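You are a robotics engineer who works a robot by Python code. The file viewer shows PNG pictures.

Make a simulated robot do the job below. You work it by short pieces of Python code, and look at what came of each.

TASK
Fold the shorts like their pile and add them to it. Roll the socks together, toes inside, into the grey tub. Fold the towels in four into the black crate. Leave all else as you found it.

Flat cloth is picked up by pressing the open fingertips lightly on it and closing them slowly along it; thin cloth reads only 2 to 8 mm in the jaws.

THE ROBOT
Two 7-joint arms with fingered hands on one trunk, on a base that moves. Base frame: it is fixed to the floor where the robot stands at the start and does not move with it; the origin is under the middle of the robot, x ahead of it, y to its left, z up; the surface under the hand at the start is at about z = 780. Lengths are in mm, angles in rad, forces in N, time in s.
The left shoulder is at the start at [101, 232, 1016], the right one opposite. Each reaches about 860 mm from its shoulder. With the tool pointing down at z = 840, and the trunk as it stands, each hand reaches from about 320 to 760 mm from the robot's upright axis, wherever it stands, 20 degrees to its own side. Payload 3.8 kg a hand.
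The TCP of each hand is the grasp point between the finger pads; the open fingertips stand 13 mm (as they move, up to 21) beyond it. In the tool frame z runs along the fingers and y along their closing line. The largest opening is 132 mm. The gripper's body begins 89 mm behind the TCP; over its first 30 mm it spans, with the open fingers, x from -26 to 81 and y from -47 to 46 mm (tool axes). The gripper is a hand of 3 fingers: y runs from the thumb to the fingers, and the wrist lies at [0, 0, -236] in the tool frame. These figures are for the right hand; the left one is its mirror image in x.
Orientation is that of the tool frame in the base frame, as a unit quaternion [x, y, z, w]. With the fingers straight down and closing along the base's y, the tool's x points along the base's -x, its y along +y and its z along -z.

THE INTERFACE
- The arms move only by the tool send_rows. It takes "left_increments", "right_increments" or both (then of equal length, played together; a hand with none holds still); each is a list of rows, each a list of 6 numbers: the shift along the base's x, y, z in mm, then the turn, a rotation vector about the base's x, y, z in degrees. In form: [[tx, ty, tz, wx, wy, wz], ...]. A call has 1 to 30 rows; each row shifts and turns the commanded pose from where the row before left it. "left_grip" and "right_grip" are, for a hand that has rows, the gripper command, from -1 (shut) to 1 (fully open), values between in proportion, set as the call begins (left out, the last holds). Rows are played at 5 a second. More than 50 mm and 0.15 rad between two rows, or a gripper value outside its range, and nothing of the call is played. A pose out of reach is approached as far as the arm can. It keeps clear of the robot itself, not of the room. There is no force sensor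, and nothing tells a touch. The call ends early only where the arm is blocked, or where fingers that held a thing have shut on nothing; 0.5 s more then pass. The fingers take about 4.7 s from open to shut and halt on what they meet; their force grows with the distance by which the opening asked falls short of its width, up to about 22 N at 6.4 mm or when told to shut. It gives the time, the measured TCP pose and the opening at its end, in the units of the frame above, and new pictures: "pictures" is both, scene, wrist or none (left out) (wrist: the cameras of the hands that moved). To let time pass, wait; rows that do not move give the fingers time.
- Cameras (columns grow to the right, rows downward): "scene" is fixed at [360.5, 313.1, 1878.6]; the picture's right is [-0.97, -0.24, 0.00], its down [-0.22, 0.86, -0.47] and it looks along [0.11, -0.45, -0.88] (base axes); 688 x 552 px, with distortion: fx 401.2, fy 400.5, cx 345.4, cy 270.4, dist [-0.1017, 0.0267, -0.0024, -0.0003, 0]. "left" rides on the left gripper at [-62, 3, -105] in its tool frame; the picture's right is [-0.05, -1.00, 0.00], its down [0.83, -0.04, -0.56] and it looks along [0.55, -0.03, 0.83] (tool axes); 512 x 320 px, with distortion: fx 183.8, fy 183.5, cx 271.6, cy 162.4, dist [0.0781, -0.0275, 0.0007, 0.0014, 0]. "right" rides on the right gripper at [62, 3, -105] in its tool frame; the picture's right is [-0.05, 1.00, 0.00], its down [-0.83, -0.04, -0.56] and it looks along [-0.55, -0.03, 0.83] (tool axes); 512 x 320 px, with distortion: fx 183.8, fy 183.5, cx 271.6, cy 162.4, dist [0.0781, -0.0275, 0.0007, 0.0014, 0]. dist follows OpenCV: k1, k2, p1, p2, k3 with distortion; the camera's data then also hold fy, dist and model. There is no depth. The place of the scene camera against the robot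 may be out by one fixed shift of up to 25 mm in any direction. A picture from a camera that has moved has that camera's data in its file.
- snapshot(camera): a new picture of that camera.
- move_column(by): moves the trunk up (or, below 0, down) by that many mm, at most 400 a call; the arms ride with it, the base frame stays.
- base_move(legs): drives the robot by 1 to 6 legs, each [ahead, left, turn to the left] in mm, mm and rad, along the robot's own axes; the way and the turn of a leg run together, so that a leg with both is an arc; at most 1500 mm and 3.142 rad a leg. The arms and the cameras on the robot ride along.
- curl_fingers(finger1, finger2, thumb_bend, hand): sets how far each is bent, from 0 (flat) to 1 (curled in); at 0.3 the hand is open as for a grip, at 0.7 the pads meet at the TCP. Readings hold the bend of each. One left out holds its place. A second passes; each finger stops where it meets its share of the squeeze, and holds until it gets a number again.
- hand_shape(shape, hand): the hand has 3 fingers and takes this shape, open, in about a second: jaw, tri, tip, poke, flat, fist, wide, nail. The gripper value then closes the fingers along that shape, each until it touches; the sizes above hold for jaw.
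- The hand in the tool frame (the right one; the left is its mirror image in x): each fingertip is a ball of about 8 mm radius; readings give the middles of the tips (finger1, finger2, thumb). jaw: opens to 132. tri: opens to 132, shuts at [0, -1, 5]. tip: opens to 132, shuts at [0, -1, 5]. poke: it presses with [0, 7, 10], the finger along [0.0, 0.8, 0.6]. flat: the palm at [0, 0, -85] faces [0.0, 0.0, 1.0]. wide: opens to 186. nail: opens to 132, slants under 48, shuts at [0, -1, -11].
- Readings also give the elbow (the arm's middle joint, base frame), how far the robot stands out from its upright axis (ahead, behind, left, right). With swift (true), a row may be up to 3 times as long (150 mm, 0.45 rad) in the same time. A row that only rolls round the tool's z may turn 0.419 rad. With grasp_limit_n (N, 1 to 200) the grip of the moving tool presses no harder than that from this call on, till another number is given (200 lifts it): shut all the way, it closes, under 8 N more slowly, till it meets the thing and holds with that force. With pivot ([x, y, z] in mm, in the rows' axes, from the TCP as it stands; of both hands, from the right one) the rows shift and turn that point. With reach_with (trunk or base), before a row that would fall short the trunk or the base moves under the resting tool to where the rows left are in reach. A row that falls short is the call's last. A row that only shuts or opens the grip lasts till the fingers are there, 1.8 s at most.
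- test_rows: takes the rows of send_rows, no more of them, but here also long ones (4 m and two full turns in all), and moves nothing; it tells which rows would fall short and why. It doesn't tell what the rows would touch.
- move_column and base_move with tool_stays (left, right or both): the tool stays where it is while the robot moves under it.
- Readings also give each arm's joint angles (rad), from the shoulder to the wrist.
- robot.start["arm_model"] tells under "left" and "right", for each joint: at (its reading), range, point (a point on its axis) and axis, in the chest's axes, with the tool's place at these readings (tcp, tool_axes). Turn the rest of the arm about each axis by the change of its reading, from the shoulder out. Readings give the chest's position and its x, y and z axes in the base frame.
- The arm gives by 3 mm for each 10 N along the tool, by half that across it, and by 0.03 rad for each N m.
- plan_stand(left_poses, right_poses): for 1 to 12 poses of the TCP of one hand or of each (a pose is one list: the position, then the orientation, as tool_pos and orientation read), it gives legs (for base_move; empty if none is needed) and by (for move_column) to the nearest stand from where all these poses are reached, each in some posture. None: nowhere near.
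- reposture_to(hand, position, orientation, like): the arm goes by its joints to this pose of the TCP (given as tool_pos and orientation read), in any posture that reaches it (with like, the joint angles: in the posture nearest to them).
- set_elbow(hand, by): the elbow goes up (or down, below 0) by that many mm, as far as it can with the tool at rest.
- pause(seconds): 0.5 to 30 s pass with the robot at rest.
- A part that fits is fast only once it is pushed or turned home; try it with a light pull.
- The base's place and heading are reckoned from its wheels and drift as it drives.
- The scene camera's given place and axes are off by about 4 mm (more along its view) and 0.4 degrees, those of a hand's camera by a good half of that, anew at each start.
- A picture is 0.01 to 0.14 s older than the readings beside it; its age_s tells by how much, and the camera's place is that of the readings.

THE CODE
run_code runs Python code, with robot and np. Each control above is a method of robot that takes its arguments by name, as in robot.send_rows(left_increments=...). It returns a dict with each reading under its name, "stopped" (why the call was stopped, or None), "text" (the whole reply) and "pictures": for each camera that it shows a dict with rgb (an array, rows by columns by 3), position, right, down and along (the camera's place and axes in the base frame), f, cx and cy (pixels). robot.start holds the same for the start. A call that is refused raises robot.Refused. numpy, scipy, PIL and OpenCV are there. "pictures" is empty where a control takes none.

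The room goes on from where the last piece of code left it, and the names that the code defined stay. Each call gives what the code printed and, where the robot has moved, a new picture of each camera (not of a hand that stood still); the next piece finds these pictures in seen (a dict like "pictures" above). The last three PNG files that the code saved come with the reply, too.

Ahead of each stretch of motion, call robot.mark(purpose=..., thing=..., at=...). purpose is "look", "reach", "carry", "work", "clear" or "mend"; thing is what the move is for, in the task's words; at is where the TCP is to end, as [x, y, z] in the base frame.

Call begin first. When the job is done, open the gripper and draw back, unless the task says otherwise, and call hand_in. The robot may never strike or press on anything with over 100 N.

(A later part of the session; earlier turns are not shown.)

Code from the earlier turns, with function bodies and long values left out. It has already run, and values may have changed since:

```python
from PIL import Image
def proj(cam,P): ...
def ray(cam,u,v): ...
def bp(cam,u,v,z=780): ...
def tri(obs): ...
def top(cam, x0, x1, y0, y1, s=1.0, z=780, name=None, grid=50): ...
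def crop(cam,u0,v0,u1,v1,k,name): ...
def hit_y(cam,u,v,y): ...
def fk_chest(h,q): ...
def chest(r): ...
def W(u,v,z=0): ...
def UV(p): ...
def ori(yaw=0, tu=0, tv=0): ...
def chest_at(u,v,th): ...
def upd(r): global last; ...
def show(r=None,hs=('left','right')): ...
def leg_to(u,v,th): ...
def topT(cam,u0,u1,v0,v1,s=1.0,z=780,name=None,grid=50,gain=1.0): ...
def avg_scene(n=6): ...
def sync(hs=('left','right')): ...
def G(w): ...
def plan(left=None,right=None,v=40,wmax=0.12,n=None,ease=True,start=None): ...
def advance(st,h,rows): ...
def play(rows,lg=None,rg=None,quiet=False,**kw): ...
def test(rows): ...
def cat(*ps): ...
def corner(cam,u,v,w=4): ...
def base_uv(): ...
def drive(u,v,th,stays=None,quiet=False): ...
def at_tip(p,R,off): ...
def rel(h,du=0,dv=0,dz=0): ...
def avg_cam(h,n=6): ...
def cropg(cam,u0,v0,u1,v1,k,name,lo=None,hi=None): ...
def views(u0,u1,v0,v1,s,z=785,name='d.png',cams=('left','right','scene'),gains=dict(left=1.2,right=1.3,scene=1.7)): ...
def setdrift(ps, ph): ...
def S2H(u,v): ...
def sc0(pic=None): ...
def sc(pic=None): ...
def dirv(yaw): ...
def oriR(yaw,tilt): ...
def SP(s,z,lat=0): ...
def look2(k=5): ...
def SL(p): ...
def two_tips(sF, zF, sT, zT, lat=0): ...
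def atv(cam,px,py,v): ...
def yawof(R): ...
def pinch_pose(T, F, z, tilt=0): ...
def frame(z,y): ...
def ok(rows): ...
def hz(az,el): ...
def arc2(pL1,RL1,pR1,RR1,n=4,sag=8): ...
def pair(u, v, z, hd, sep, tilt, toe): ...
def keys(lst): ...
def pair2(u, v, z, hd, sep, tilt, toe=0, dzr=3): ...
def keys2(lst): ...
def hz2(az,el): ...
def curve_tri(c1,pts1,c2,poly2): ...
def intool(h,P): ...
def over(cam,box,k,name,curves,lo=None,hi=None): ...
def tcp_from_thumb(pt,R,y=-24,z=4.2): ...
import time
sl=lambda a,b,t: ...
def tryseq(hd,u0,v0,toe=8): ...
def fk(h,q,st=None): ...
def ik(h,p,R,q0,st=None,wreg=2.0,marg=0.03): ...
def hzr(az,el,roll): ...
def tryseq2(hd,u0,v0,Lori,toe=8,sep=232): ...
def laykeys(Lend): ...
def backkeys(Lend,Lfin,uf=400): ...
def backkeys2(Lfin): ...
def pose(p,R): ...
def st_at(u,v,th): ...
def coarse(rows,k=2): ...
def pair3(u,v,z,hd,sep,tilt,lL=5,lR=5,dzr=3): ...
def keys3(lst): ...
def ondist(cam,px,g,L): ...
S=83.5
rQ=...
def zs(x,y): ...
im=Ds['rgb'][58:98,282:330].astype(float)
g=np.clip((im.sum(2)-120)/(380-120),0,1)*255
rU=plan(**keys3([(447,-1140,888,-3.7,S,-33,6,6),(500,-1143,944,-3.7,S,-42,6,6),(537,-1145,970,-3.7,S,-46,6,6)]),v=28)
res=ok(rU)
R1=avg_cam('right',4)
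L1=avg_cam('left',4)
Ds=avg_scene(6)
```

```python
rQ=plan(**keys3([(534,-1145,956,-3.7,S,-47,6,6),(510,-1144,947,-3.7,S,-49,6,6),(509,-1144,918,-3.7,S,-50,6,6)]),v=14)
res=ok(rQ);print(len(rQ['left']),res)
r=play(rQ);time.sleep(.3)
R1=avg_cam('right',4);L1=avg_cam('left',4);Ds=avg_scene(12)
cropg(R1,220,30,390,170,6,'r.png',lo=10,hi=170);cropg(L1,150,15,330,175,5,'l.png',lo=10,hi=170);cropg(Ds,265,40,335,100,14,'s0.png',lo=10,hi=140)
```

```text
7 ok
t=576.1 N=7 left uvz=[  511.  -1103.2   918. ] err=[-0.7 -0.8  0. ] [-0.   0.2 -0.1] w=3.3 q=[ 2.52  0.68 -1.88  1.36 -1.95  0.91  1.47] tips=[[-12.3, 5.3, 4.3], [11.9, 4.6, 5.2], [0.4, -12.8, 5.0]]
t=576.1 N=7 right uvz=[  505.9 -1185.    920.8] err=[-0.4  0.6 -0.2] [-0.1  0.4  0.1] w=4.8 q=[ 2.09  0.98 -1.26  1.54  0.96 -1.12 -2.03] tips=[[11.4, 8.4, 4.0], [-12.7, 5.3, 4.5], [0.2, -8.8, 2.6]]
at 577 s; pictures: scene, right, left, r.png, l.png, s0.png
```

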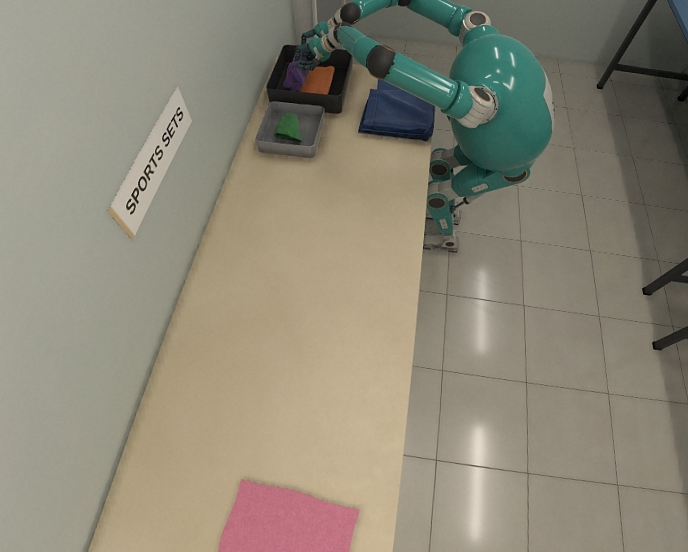

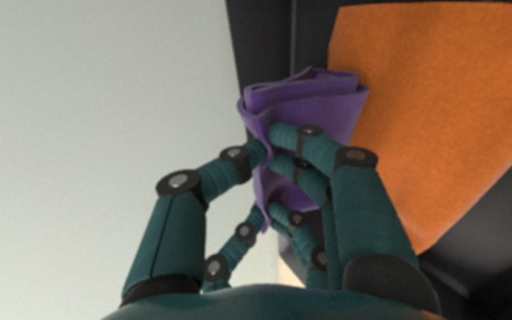

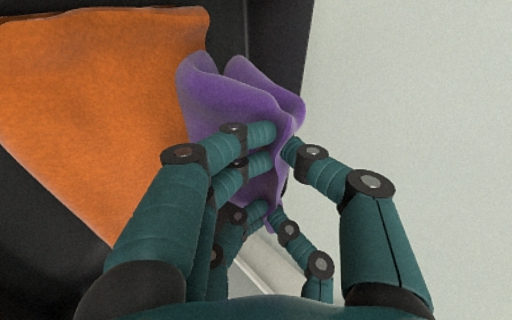

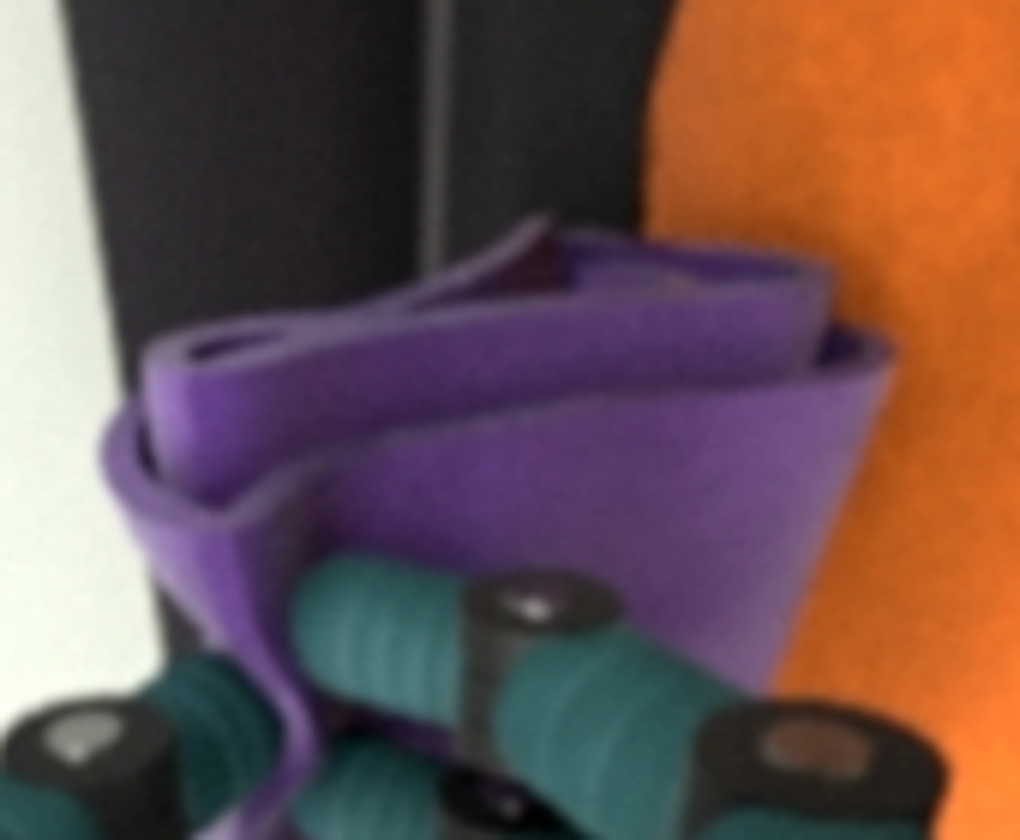

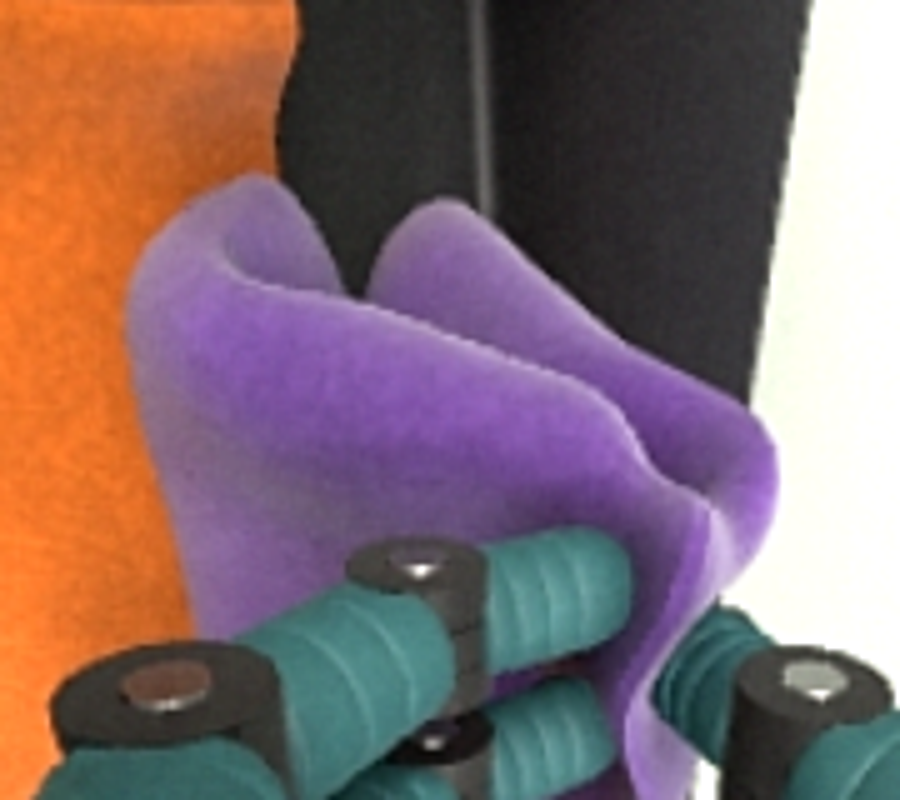

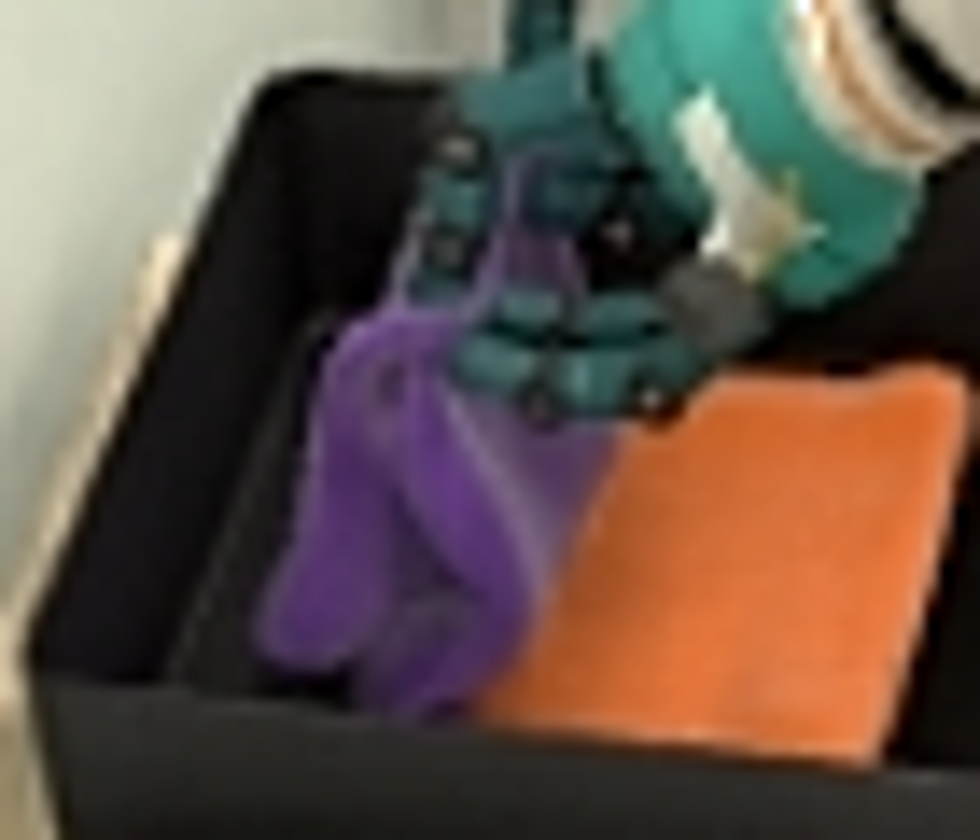

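```python
rQ=plan(**keys3([(509,-1144,900,-3.7,S,-50,6,6),(488,-1143,876,-3.7,S,-46,6,6),(452,-1141,853,-3.7,S,-38,6,6),(419,-1139,836,-3.7,S,-29,6,6)]),v=18)
res=ok(rQ);print(len(rQ['left']),res)
r=play(rQ);time.sleep(.3)
R1=avg_cam('right',4);L1=avg_cam('left',4);Ds=avg_scene(16)
cropg(R1,100,40,330,240,5,'r.png',lo=20,hi=170);cropg(L1,220,30,440,240,5,'l.png',lo=20,hi=170);cropg(Ds,280,55,340,100,16,'s0.png',lo=10,hi=130)
```

```text
9 ok
t=578.8 N=9 left uvz=[  420.6 -1098.3   836.2] err=[-1.1 -0.9  0.2] [-0.  -0.2 -0. ] w=3.3 q=[ 2.44  0.71 -1.81  1.5  -1.67  1.01  1.39] tips=[[-11.9, 6.0, 3.7], [11.4, 6.2, 5.3], [-0.6, -11.8, 3.9]]
t=578.8 N=9 right uvz=[  416.  -1180.    839.8] err=[-0.3  0.7  0.8] [ 0.1 -0.1  0.1] w=4.4 q=[ 2.04  1.02 -1.28  1.68  1.25 -1.27 -2.01] tips=[[11.4, 8.4, 4.0], [-12.9, 7.3, 4.8], [-0.6, -9.0, 1.5]]
at 579 s; pictures: scene, right, left, r.png, l.png, s0.png
```

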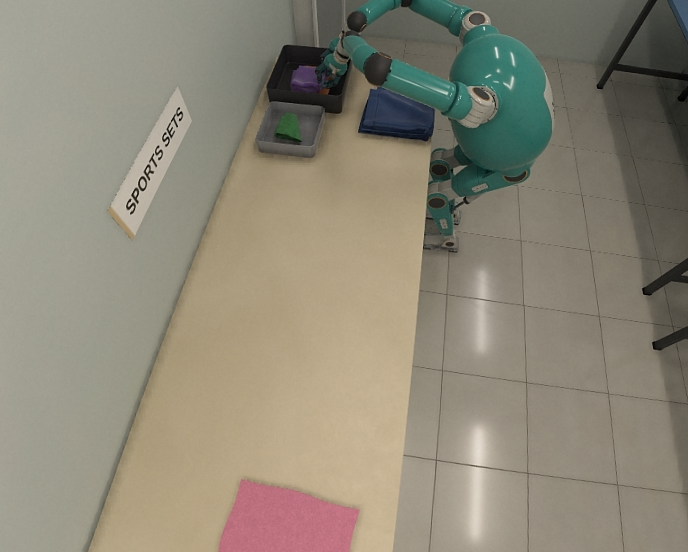

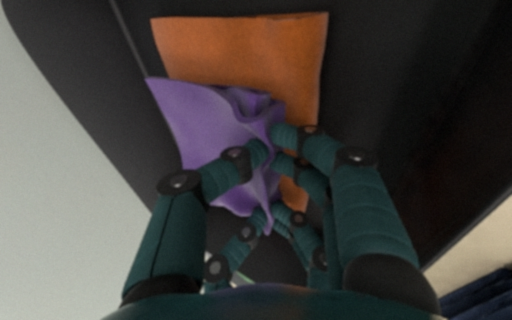

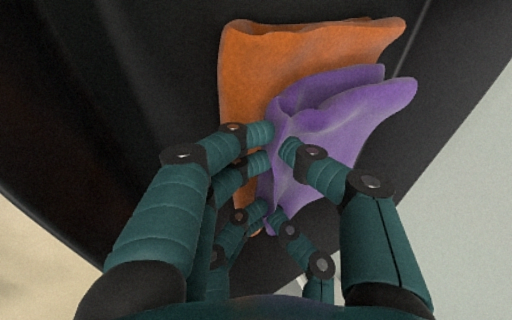

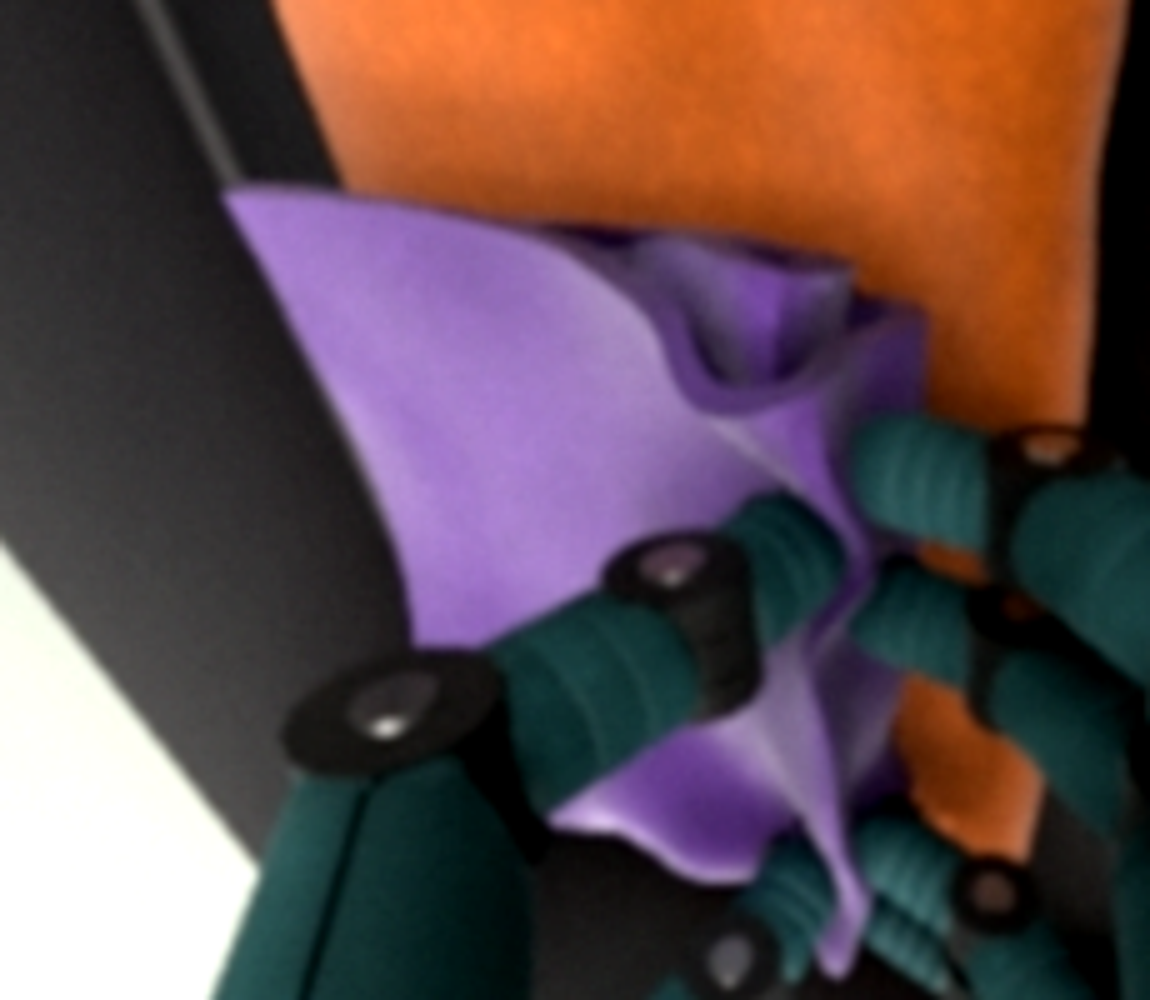

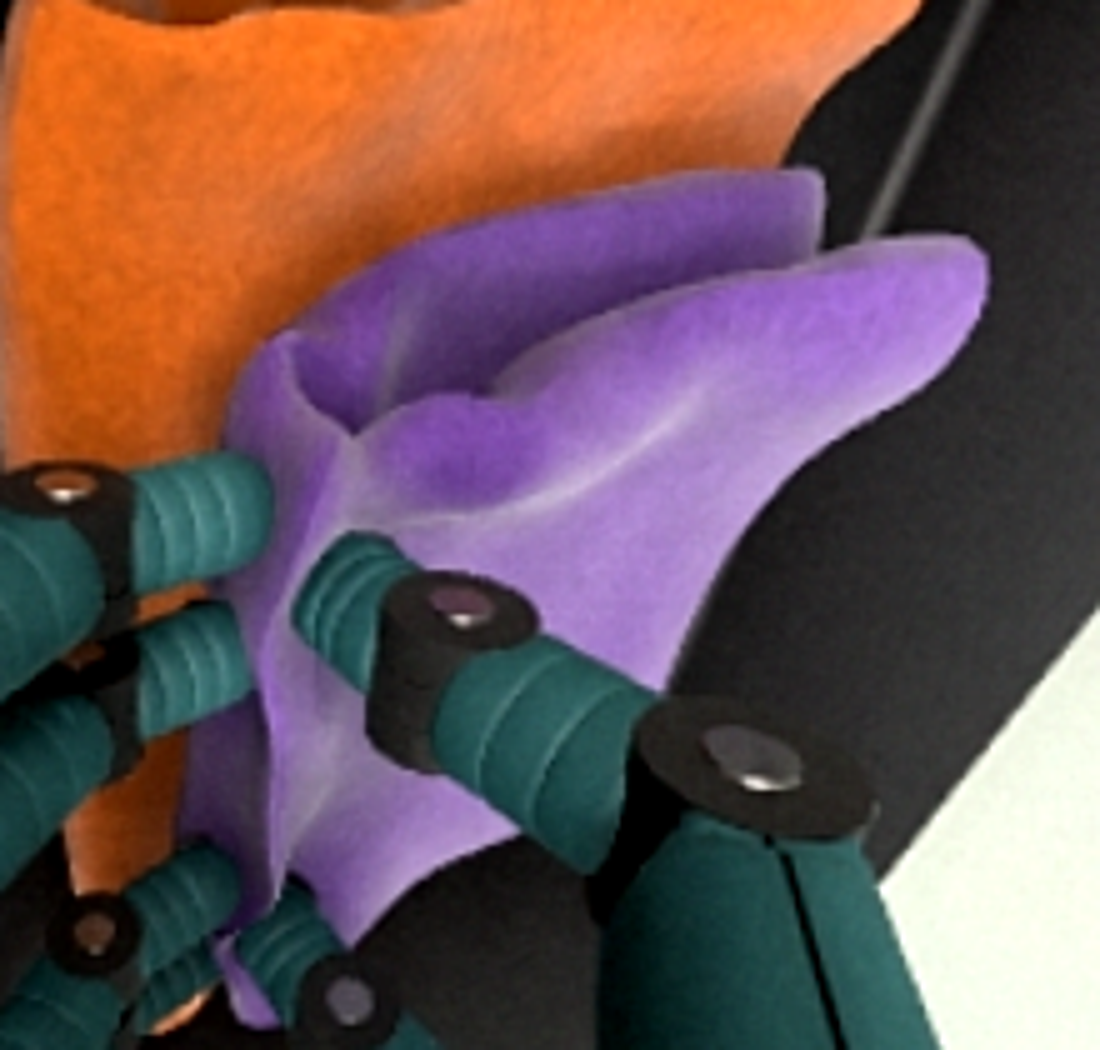

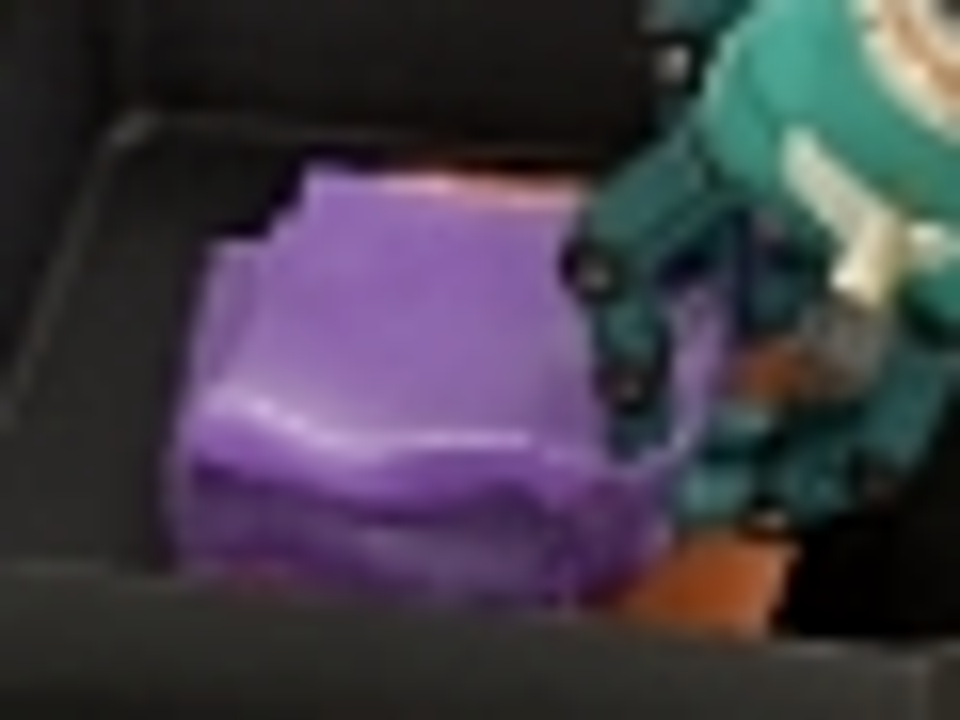

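```python
robot.mark(purpose='clear',thing='towels',at=W(400,-1140,960).tolist())
rO=plan(**keys3([(418,-1139,838,-3.7,S,-29,6,6),(412,-1139,862,-3.7,S+4,-26,6,6),(412,-1139,935,-3.7,S+30,-15,5,5)]),v=24)
rO={h:np.r_[np.zeros((3,6)),x] for h,x in rO.items()}
res=ok(rO);print(len(rO['left']),res)
r=play(rO,lg=24,rg=24);time.sleep(.3)
R1=avg_cam('right',4);L1=avg_cam('left',4);Ds=avg_scene(16)
cropg(R1,0,0,512,320,2,'r.png',lo=10,hi=190);cropg(L1,0,0,512,320,2,'l.png',lo=10,hi=190);cropg(Ds,280,55,340,100,16,'s0.png',lo=10,hi=130)
```

```text
9 ok
t=582.0 N=9 left uvz=[  415.2 -1083.    934.9] err=[-0.5 -0.6 -0.1] [0.  0.  0.1] w=25.3 q=[ 2.53  0.69 -1.68  1.16 -1.26  1.35  0.99] tips=[[-12.1, 19.5, 4.7], [11.3, 19.9, 5.0], [0.2, -22.0, 4.0]]
t=582.0 N=9 right uvz=[  407.6 -1195.2   938.4] err=[-0.7  0.4  0.4] [ 0.2 -0.1  0.2] w=24.9 q=[ 2.23  0.95 -1.19  1.35  1.58 -1.59 -2.27] tips=[[11.4, 20.0, 5.3], [-12.1, 19.4, 4.7], [0.0, -21.3, 4.1]]
at 582 s; pictures: scene, right, left, r.png, l.png, s0.png
```

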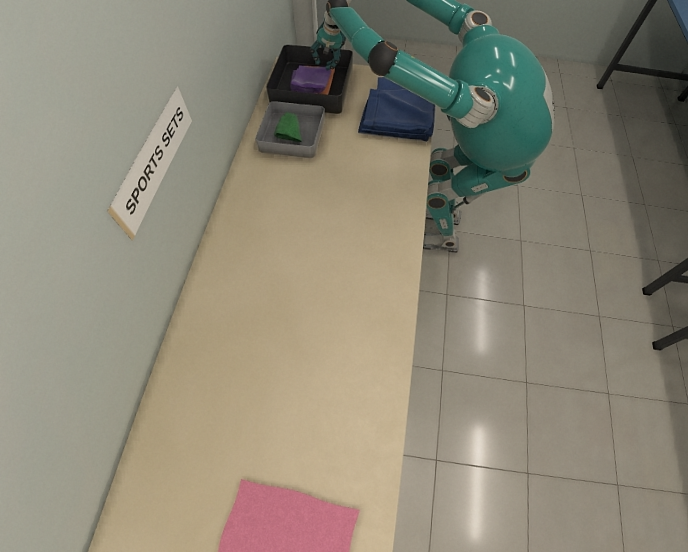

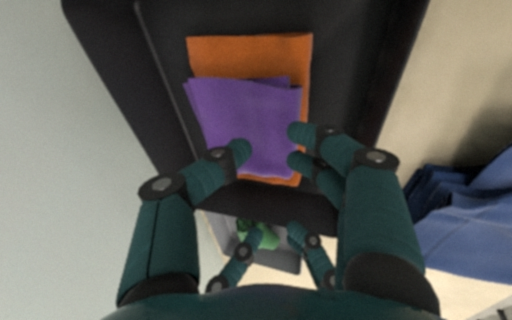

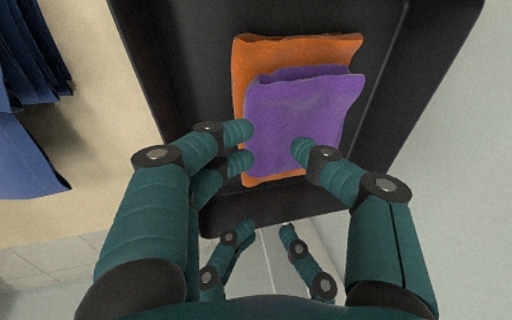

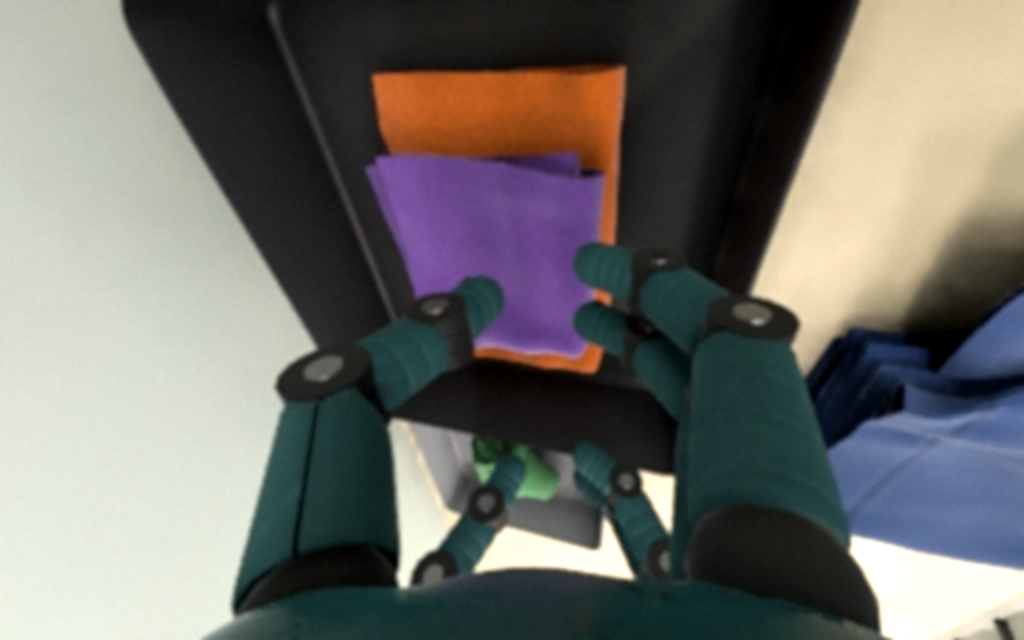

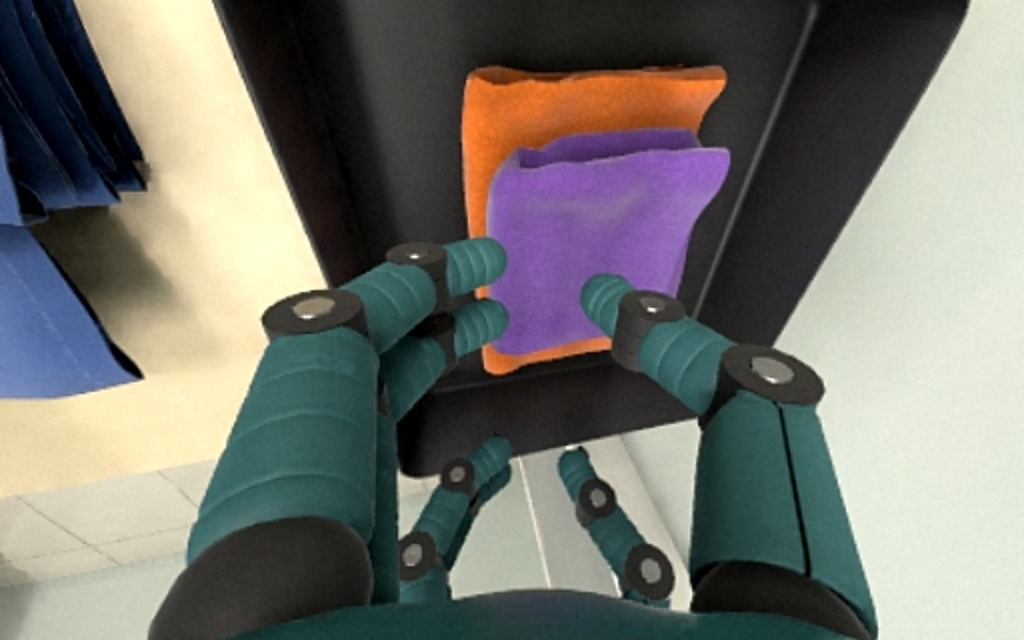

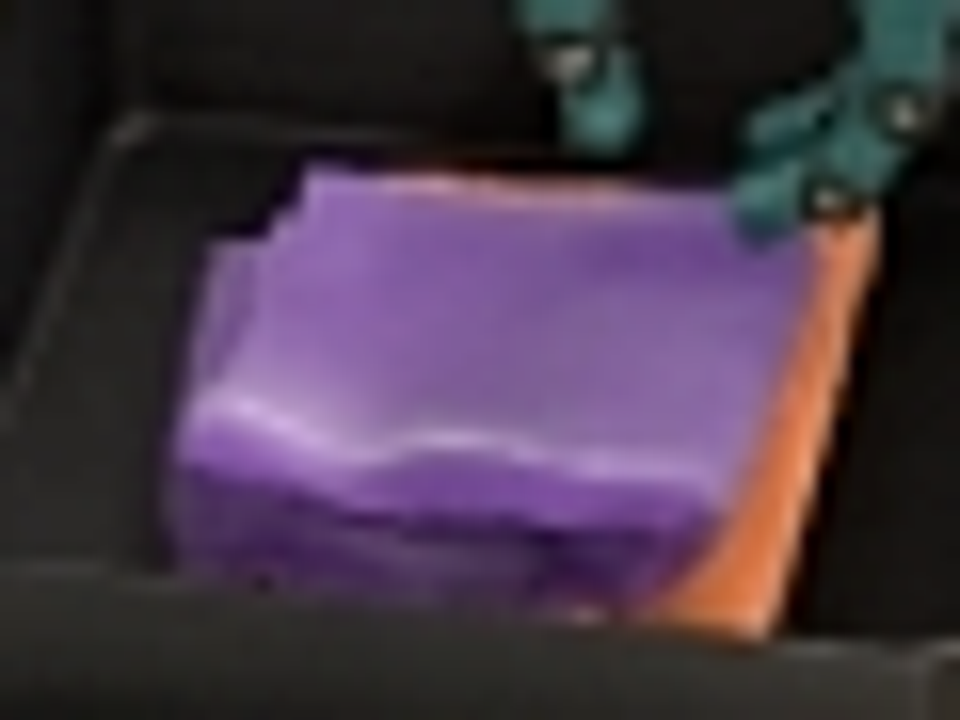

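```python
RK,LK,DK=R1,L1,Ds
print('purple',[UV(bp(RK,*p,z)).round().tolist() for p,z in [((189,78),820),((183,83),808),((302,87),818),((292,177),830)]],[UV(bp(LK,*p,z)).round().tolist() for p,z in [((364,76),838),((259,75),835),((250,175),818)]])
print('orange',[UV(bp(RK,*p,803)).round().tolist() for p in [(187,37),(313,33),(299,186)]],[UV(bp(LK,*p,803)).round().tolist() for p in [(234,36),(362,35),(246,186)]])
c1=UV(bp(Ds,241,480,783));c2=UV(bp(Ds,359,510,783));c3=UV(bp(Ds,219,551,783));c4=UV(bp(Ds,350,551,783));print(c1.round(),c2.round(),c3.round(),c4.round())
rH=plan(**keys3([(330,-1020,965,-5,190,-6,2,2),(244,-903,950,-6.3,230,0,0,0)]),v=42)
res=ok(rH);print(len(rH['left']),res)
```

```text
purple [[544.0, -1215.0, 820.0], [566.0, -1207.0, 808.0], [404.0, -1200.0, 818.0], [419.0, -1073.0, 830.0]] [[548.0, -1072.0, 838.0], [429.0, -1062.0, 835.0], [410.0, -1209.0, 818.0]]
orange [[540.0, -1255.0, 803.0], [396.0, -1246.0, 803.0], [413.0, -1027.0, 803.0]] [[412.0, -1033.0, 803.0], [558.0, -1039.0, 803.0], [402.0, -1247.0, 803.0]]
[431. 333. 783.] [133. 366. 783.] [451. 495. 783.] [145. 456. 783.]
10 ok
at 582 s; pictures: scene
```

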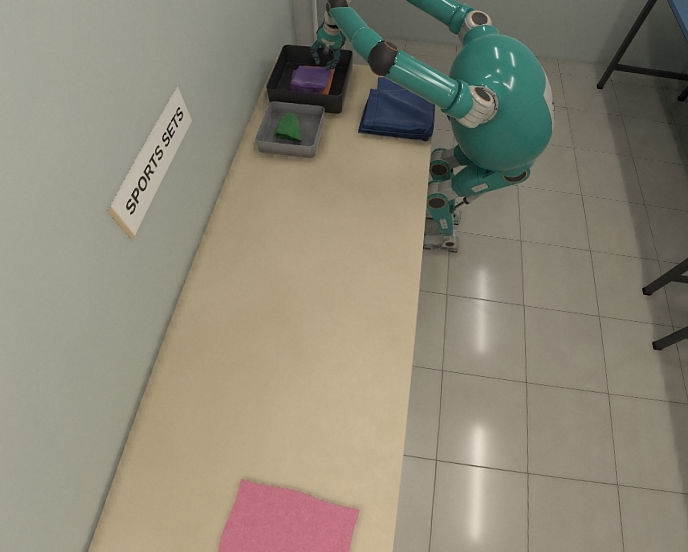

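```python
robot.mark(purpose='reach',thing='towels',at=W(305,605,793).tolist())
r=play(rH,lg=40,rg=40)
r=drive(-180,365,-5.3)
time.sleep(.3)
R1=avg_cam('right',4);L1=avg_cam('left',4);Ds=avg_scene(6)
cropg(R1,0,0,512,320,2,'r.png',lo=10,hi=230);cropg(L1,0,0,512,320,2,'l.png',lo=10,hi=230)
```

```text
t=584.4 N=10 left uvz=[ 256.4 -788.1  949.9] err=[-0.2  0.6 -0.1] [-0.1 -0.1  0.1] w=40.5 q=[ 2.65  1.57 -1.73  1.92 -1.13  1.66  0.85] tips=[[-11.9, 27.8, 5.5], [12.3, 28.6, 5.4], [-0.3, -28.7, 4.0]]
t=584.4 N=10 right uvz=[  231.1 -1016.9   952.7] err=[-0.3  0.5 -0.3] [-0.2  0.  -0. ] w=40.5 q=[ 2.4   0.63 -1.2   1.53  1.88 -1.78 -1.64] tips=[[11.9, 27.8, 4.6], [-11.3, 28.2, 4.2], [0.2, -29.0, 3.8]]
t 596.5 stopped None base [-183.2  355.6   -5.6] chest z 1005.4
   left [306.4 587.7 949.9] 40.5 [ 2.65  1.57 -1.73  1.92 -1.13  1.66  0.85]
   right [279.3 359.3 953. ] 40.5 [ 2.4   0.63 -1.2   1.53  1.88 -1.78 -1.64]
at 596 s; pictures: scene, right, left, r.png, l.png
```

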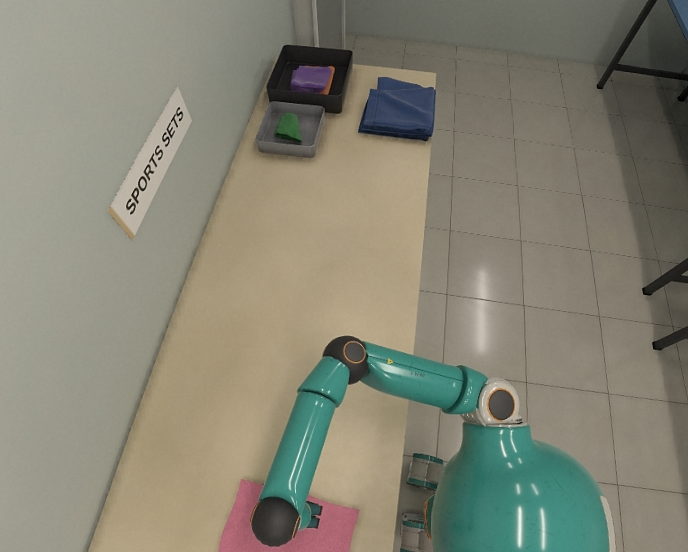

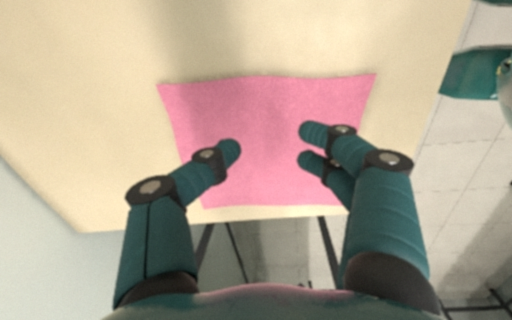

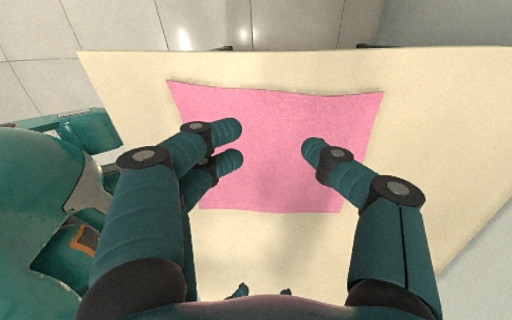

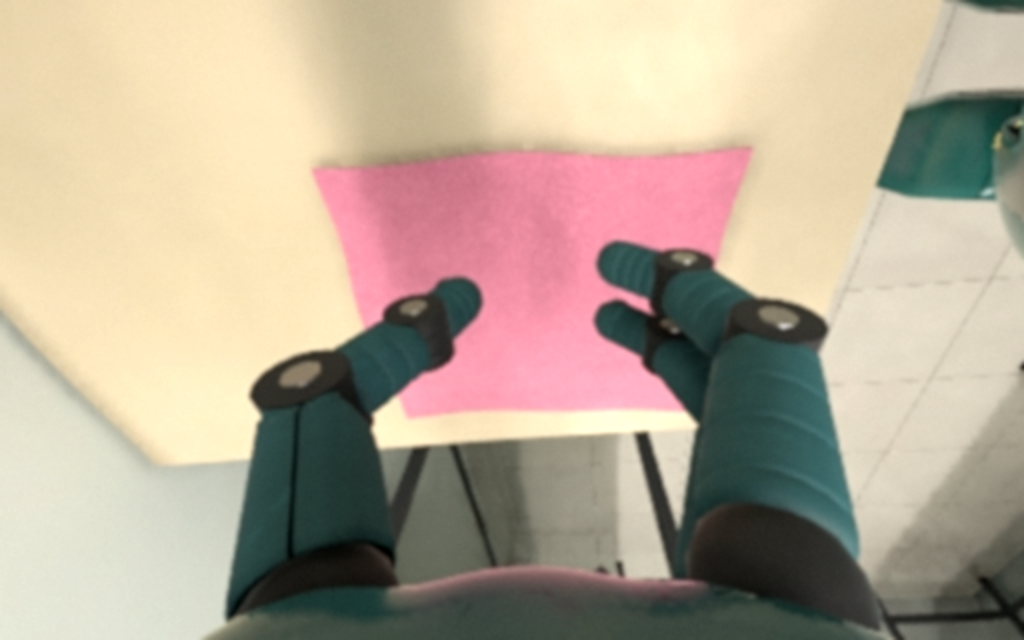

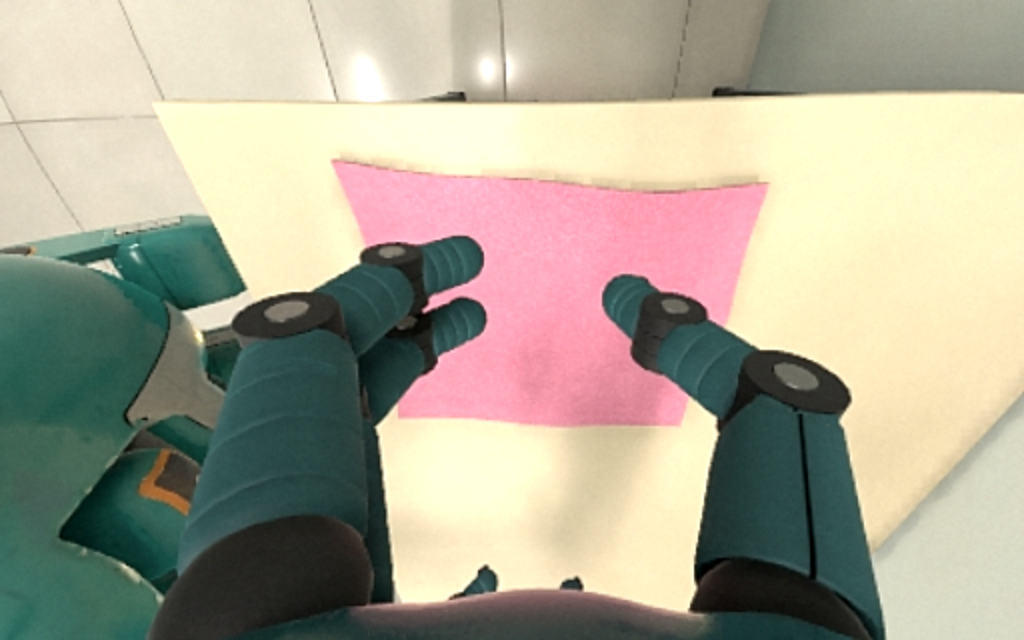

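```python
a=[UV(bp(R1,*p,783)) for p in [(156.5,84.5),(375.5,73),(265,75.5),(203.5,208.5)]]
b=[UV(bp(L1,*p,783)) for p in [(165.5,79.5),(384.5,91),(275,91),(199,208.5),(340,212.5),(275,212.5)]]
print(np.round(a));print(np.round(b))
print('tri',UV(tri([(R1,156.5,84.5),(L1,340,212.5)])[0]).round(),UV(tri([(R1,375.5,73),(L1,199,208.5)])[0]).round(),UV(tri([(R1,203.5,208.5),(L1,384.5,91)])[0]).round())
MR=(a[0]+a[1])/2;ML=(b[0]+b[1])/2;print(MR,ML,np.linalg.norm(a[0]-a[1]),np.linalg.norm(b[0]-b[1]),np.linalg.norm(MR-ML))
print('table corner',UV(bp(L1,76.5,50.5,780)).round(),UV(bp(L1,120,140,780)).round())
# refresh the scene-to-hand drift
D0=sc0();ps=[UV(bp(D0,*p,783))[:2] for p in [(241,480),(359,510)]]
print([UV(bp(Ds,*p,783)).round() for p in [(241,480),(359,510)]])
```

```text
[[433. 326. 783.]
 [141. 361. 783.]
 [285. 338. 783.]
 [463. 570. 783.]]
[[167. 611. 783.]
 [462. 577. 783.]
 [312. 588. 783.]
 [141. 363. 783.]
 [437. 332. 783.]
 [299. 339. 783.]]
tri [438. 326. 777.] [140. 362. 782.] [466. 575. 777.]
[287.28 343.52 783.  ] [314.31 593.78 783.  ] 294.52914202441883 297.2129547528501 251.71520446190337
table corner [ 70. 647. 780.] [ 60. 526. 780.]
[array([431., 333., 783.]), array([133., 366., 783.])]
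at 596 s; pictures: none, as the robot has not moved
```

```python
SP=196
cu,cv=303,463
rD=plan(**keys3([(cu,cv,818,-6.2,SP,0,0,0,4),(cu,cv,791.5,-6.2,SP,0,0,0,4)]),v=30)
st={'left':pair3(cu,cv,791.5,-6.2,SP,0,0,0,4)[0],'right':pair3(cu,cv,791.5,-6.2,SP,0,0,0,4)[1]}
liftK=[(cu,cv,830,-6.2,SP,0,0,0,4),(cu+6,cv-6,905,-6,SP,-8,0,0,4),(385,380,955,0,SP,-25,0,0,4),(462,305,945,5,SP,-38,0,0,4)]
layK=[(465,305,922,5,SP,-40,0,0,4),(425,301.5,911,5,SP,-40,0,0,4),(380,297.5,884,5,SP,-37,0,0,4),(338,294,845,5,SP,-32,0,0,4),(310,291.5,818,5,SP,-27,0,0,4),(296,290,806,5,SP,-24,0,0,4)]
rL=plan(**keys3(liftK),v=35,start=st)
P=pair3(*liftK[-1]);rY=plan(**keys3(layK),v=30,start={'left':P[0],'right':P[1]})
P=pair3(*layK[-1])
P2=pair3(360,295,793,-85,90,0,3,7,4)
rS=plan(**keys3([(296,290,860,5,SP,-18,0,0,4),(335,293,890,-40,150,-5,2,4,4),(360,295,880,-85,100,0,3,7,4),(360,295,793,-85,90,0,3,7,4)]),v=40,wmax=.14,start={'left':P[0],'right':P[1]})
print([len(x['left']) for x in (rD,rL,rY,rS)])
big=cat(cat(rD,rL),cat(rY,rS))
print(test(coarse(big,2))['text'][:400])
```

```text
[7, 12, 10, 17]
every row is in reach
left fingertips at the last pose, as now bent (base frame): [[646.0, 361.0, 787.0], [622.0, 357.0, 788.0], [644.0, 302.0, 789.0]]
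right fingertips at the last pose, as now bent (base frame): [[534.0, 342.0, 790.0], [558.0, 346.0, 793.0], [555.0, 288.0, 793.0]]
at 596 s; pictures: scene
```

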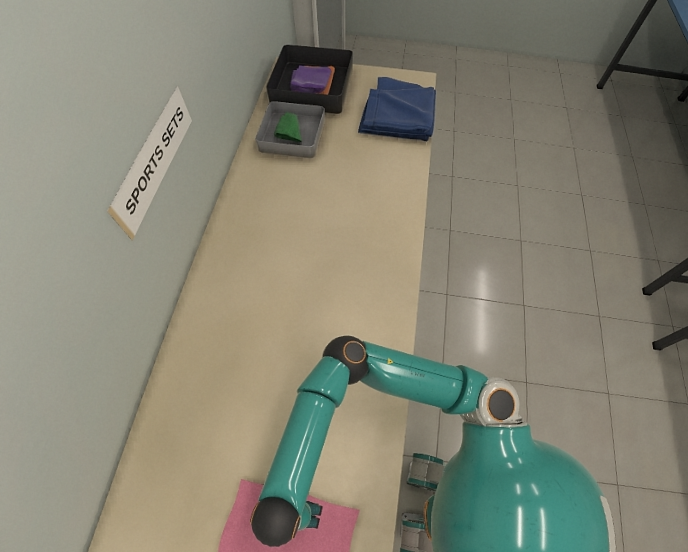

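```python
rD=plan(**keys3([(cu,cv,818,-6.2,SP,0,0,0,4),(cu,cv,791.3,-6.2,SP,0,0,0,3.8)]),v=28)
rD={h:np.r_[x,np.zeros((1,6))] for h,x in rD.items()}
r=play(rD)
```

```text
t=598.4 N=9 left uvz=[313.5 560.6 792.8] err=[-0.1  0.2  1.5] [ 0.2 -0.   0. ] w=40.7 q=[ 2.37  1.47 -1.84  2.04 -1.36  1.28  0.98] tips=[[-11.9, 27.8, 5.5], [12.3, 28.6, 5.4], [-0.3, -28.7, 4.0]]
t=598.4 N=9 right uvz=[291.8 366.  796.9] err=[-0.6  0.5  1.8] [-0.2  0.  -0.2] w=40.7 q=[ 2.16  0.58 -1.34  1.61  1.65 -1.56 -1.62] tips=[[11.9, 27.8, 4.6], [-11.3, 28.2, 4.2], [0.2, -29.0, 3.8]]
at 598 s; pictures: scene, right, left
```

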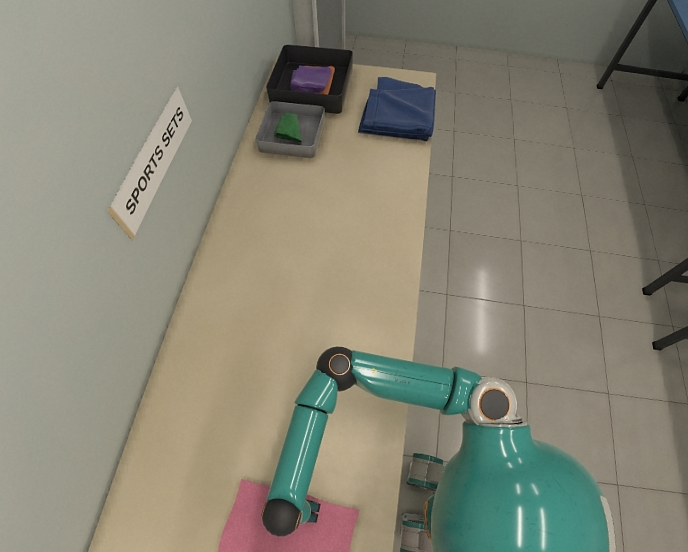

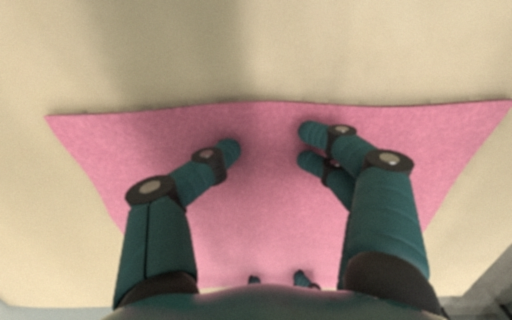

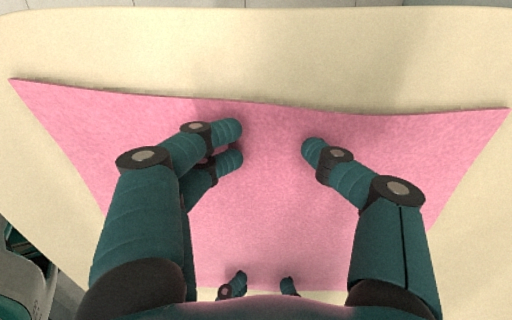

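```python
R1=avg_cam('right',3);L1=avg_cam('left',3)
print([intool('right',bp(R1,*p,784)) for p in [(45.5,116),(511.5,100),(270,100)]],[intool('left',bp(L1,*p,784)) for p in [(8,79),(510.5,108),(270,103)]])
```

```text
[array([  26. , -141.6,   13. ]), array([ 21.3, 144.2,  13. ]), array([30.3,  0.6, 13. ])] [array([-34. , 148.3,   8.9]), array([ -32.1, -140.4,    8.9]), array([-29.3,   2.3,   8.9])]
at 598 s; pictures: none, as the robot has not moved
```

```python
rows={'left':np.zeros((11,6)),'right':np.zeros((11,6))}
rows['left'][0,2]=-1.2;rows['right'][0,2]=-0.9
r=play(rows,lg=0,rg=0)
```

```text
t=601.0 N=11 left uvz=[314.  559.5 793.3] err=[ 0.4 -1.   3.2] [ 0.1 -0.2  0. ] w=0.0 q=[ 2.37  1.47 -1.84  2.04 -1.36  1.28  0.98] tips=[[-11.7, 9.3, 4.9], [11.3, 8.4, 5.0], [0.4, -9.4, 5.5]]
t=601.0 N=11 right uvz=[292.3 365.9 797.1] err=[-0.2  0.3  2.9] [ 0.2 -0.  -0.1] w=3.3 q=[ 2.16  0.58 -1.34  1.62  1.65 -1.56 -1.62] tips=[[12.1, 8.9, 5.5], [-12.4, 10.3, 5.0], [0.3, -10.2, 4.0]]
at 601 s; pictures: scene, right, left
```

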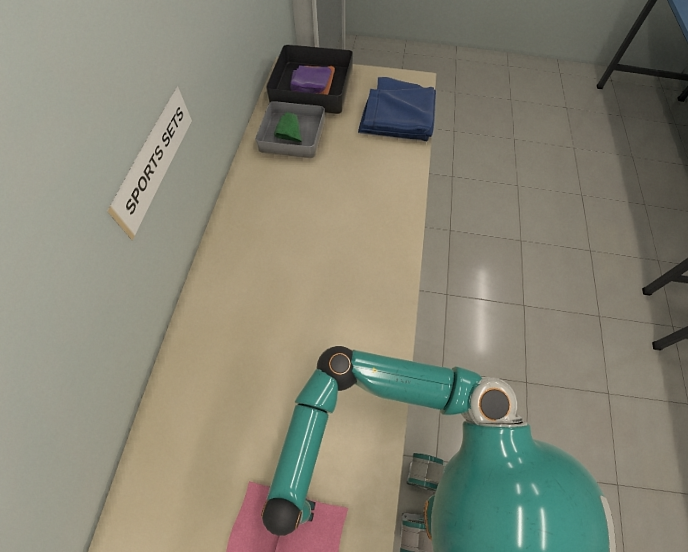

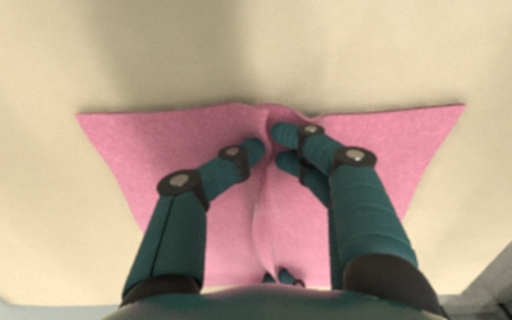

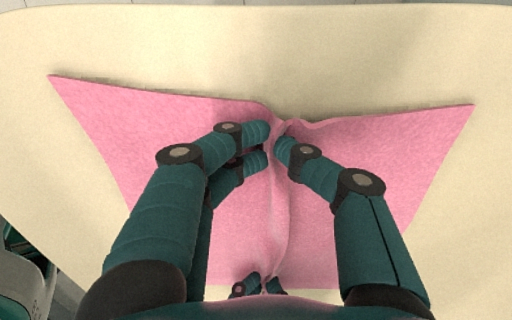

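```python
SP=195.5
liftK=[(cu,cv,830,-6.2,SP,0,0,0,4),(cu+4,cv-4,915,-6,SP,-8,0,0,4),(385,380,965,0,SP,-25,0,0,4),(470,305,950,5,SP,-38,0,0,4)]
rL=plan(**keys3(liftK),v=33)
res=ok(rL);print(len(rL['left']),res)
robot.mark(purpose='work',thing='towels',at=pair3(296,290,806,5,SP,-24,0,0,4)[0][0].tolist())
r=play(rL);time.sleep(1.2)
R1=avg_cam('right',3);L1=avg_cam('left',3);Ds=avg_scene(4)
cropg(R1,0,0,512,320,2,'r.png',lo=10,hi=240);cropg(L1,0,0,512,320,2,'l.png',lo=10,hi=240);cropg(Ds,140,380,320,552,5,'s0.png')
```

```text
13 ok
t=604.4 N=13 left uvz=[461.5 402.  949.8] err=[ 0.  -0.3 -0.2] [ 0.1  0.4 -0.1] w=0.0 q=[ 2.56  1.02 -1.69  1.77 -1.78  1.35  1.5 ] tips=[[-12.1, 7.9, 5.1], [11.6, 8.1, 5.3], [0.4, -9.4, 5.5]]
t=604.4 N=13 right uvz=[478.5 207.7 953.8] err=[ 0.   0.1 -0.2] [-0.1 -0.1  0. ] w=2.0 q=[ 2.24  1.02 -1.27  1.66  1.26 -1.34 -2.14] tips=[[12.4, 5.4, 4.3], [-11.0, 4.6, 2.7], [-0.4, -9.3, 3.7]]
at 605 s; pictures: scene, right, left, r.png, l.png, s0.png
```

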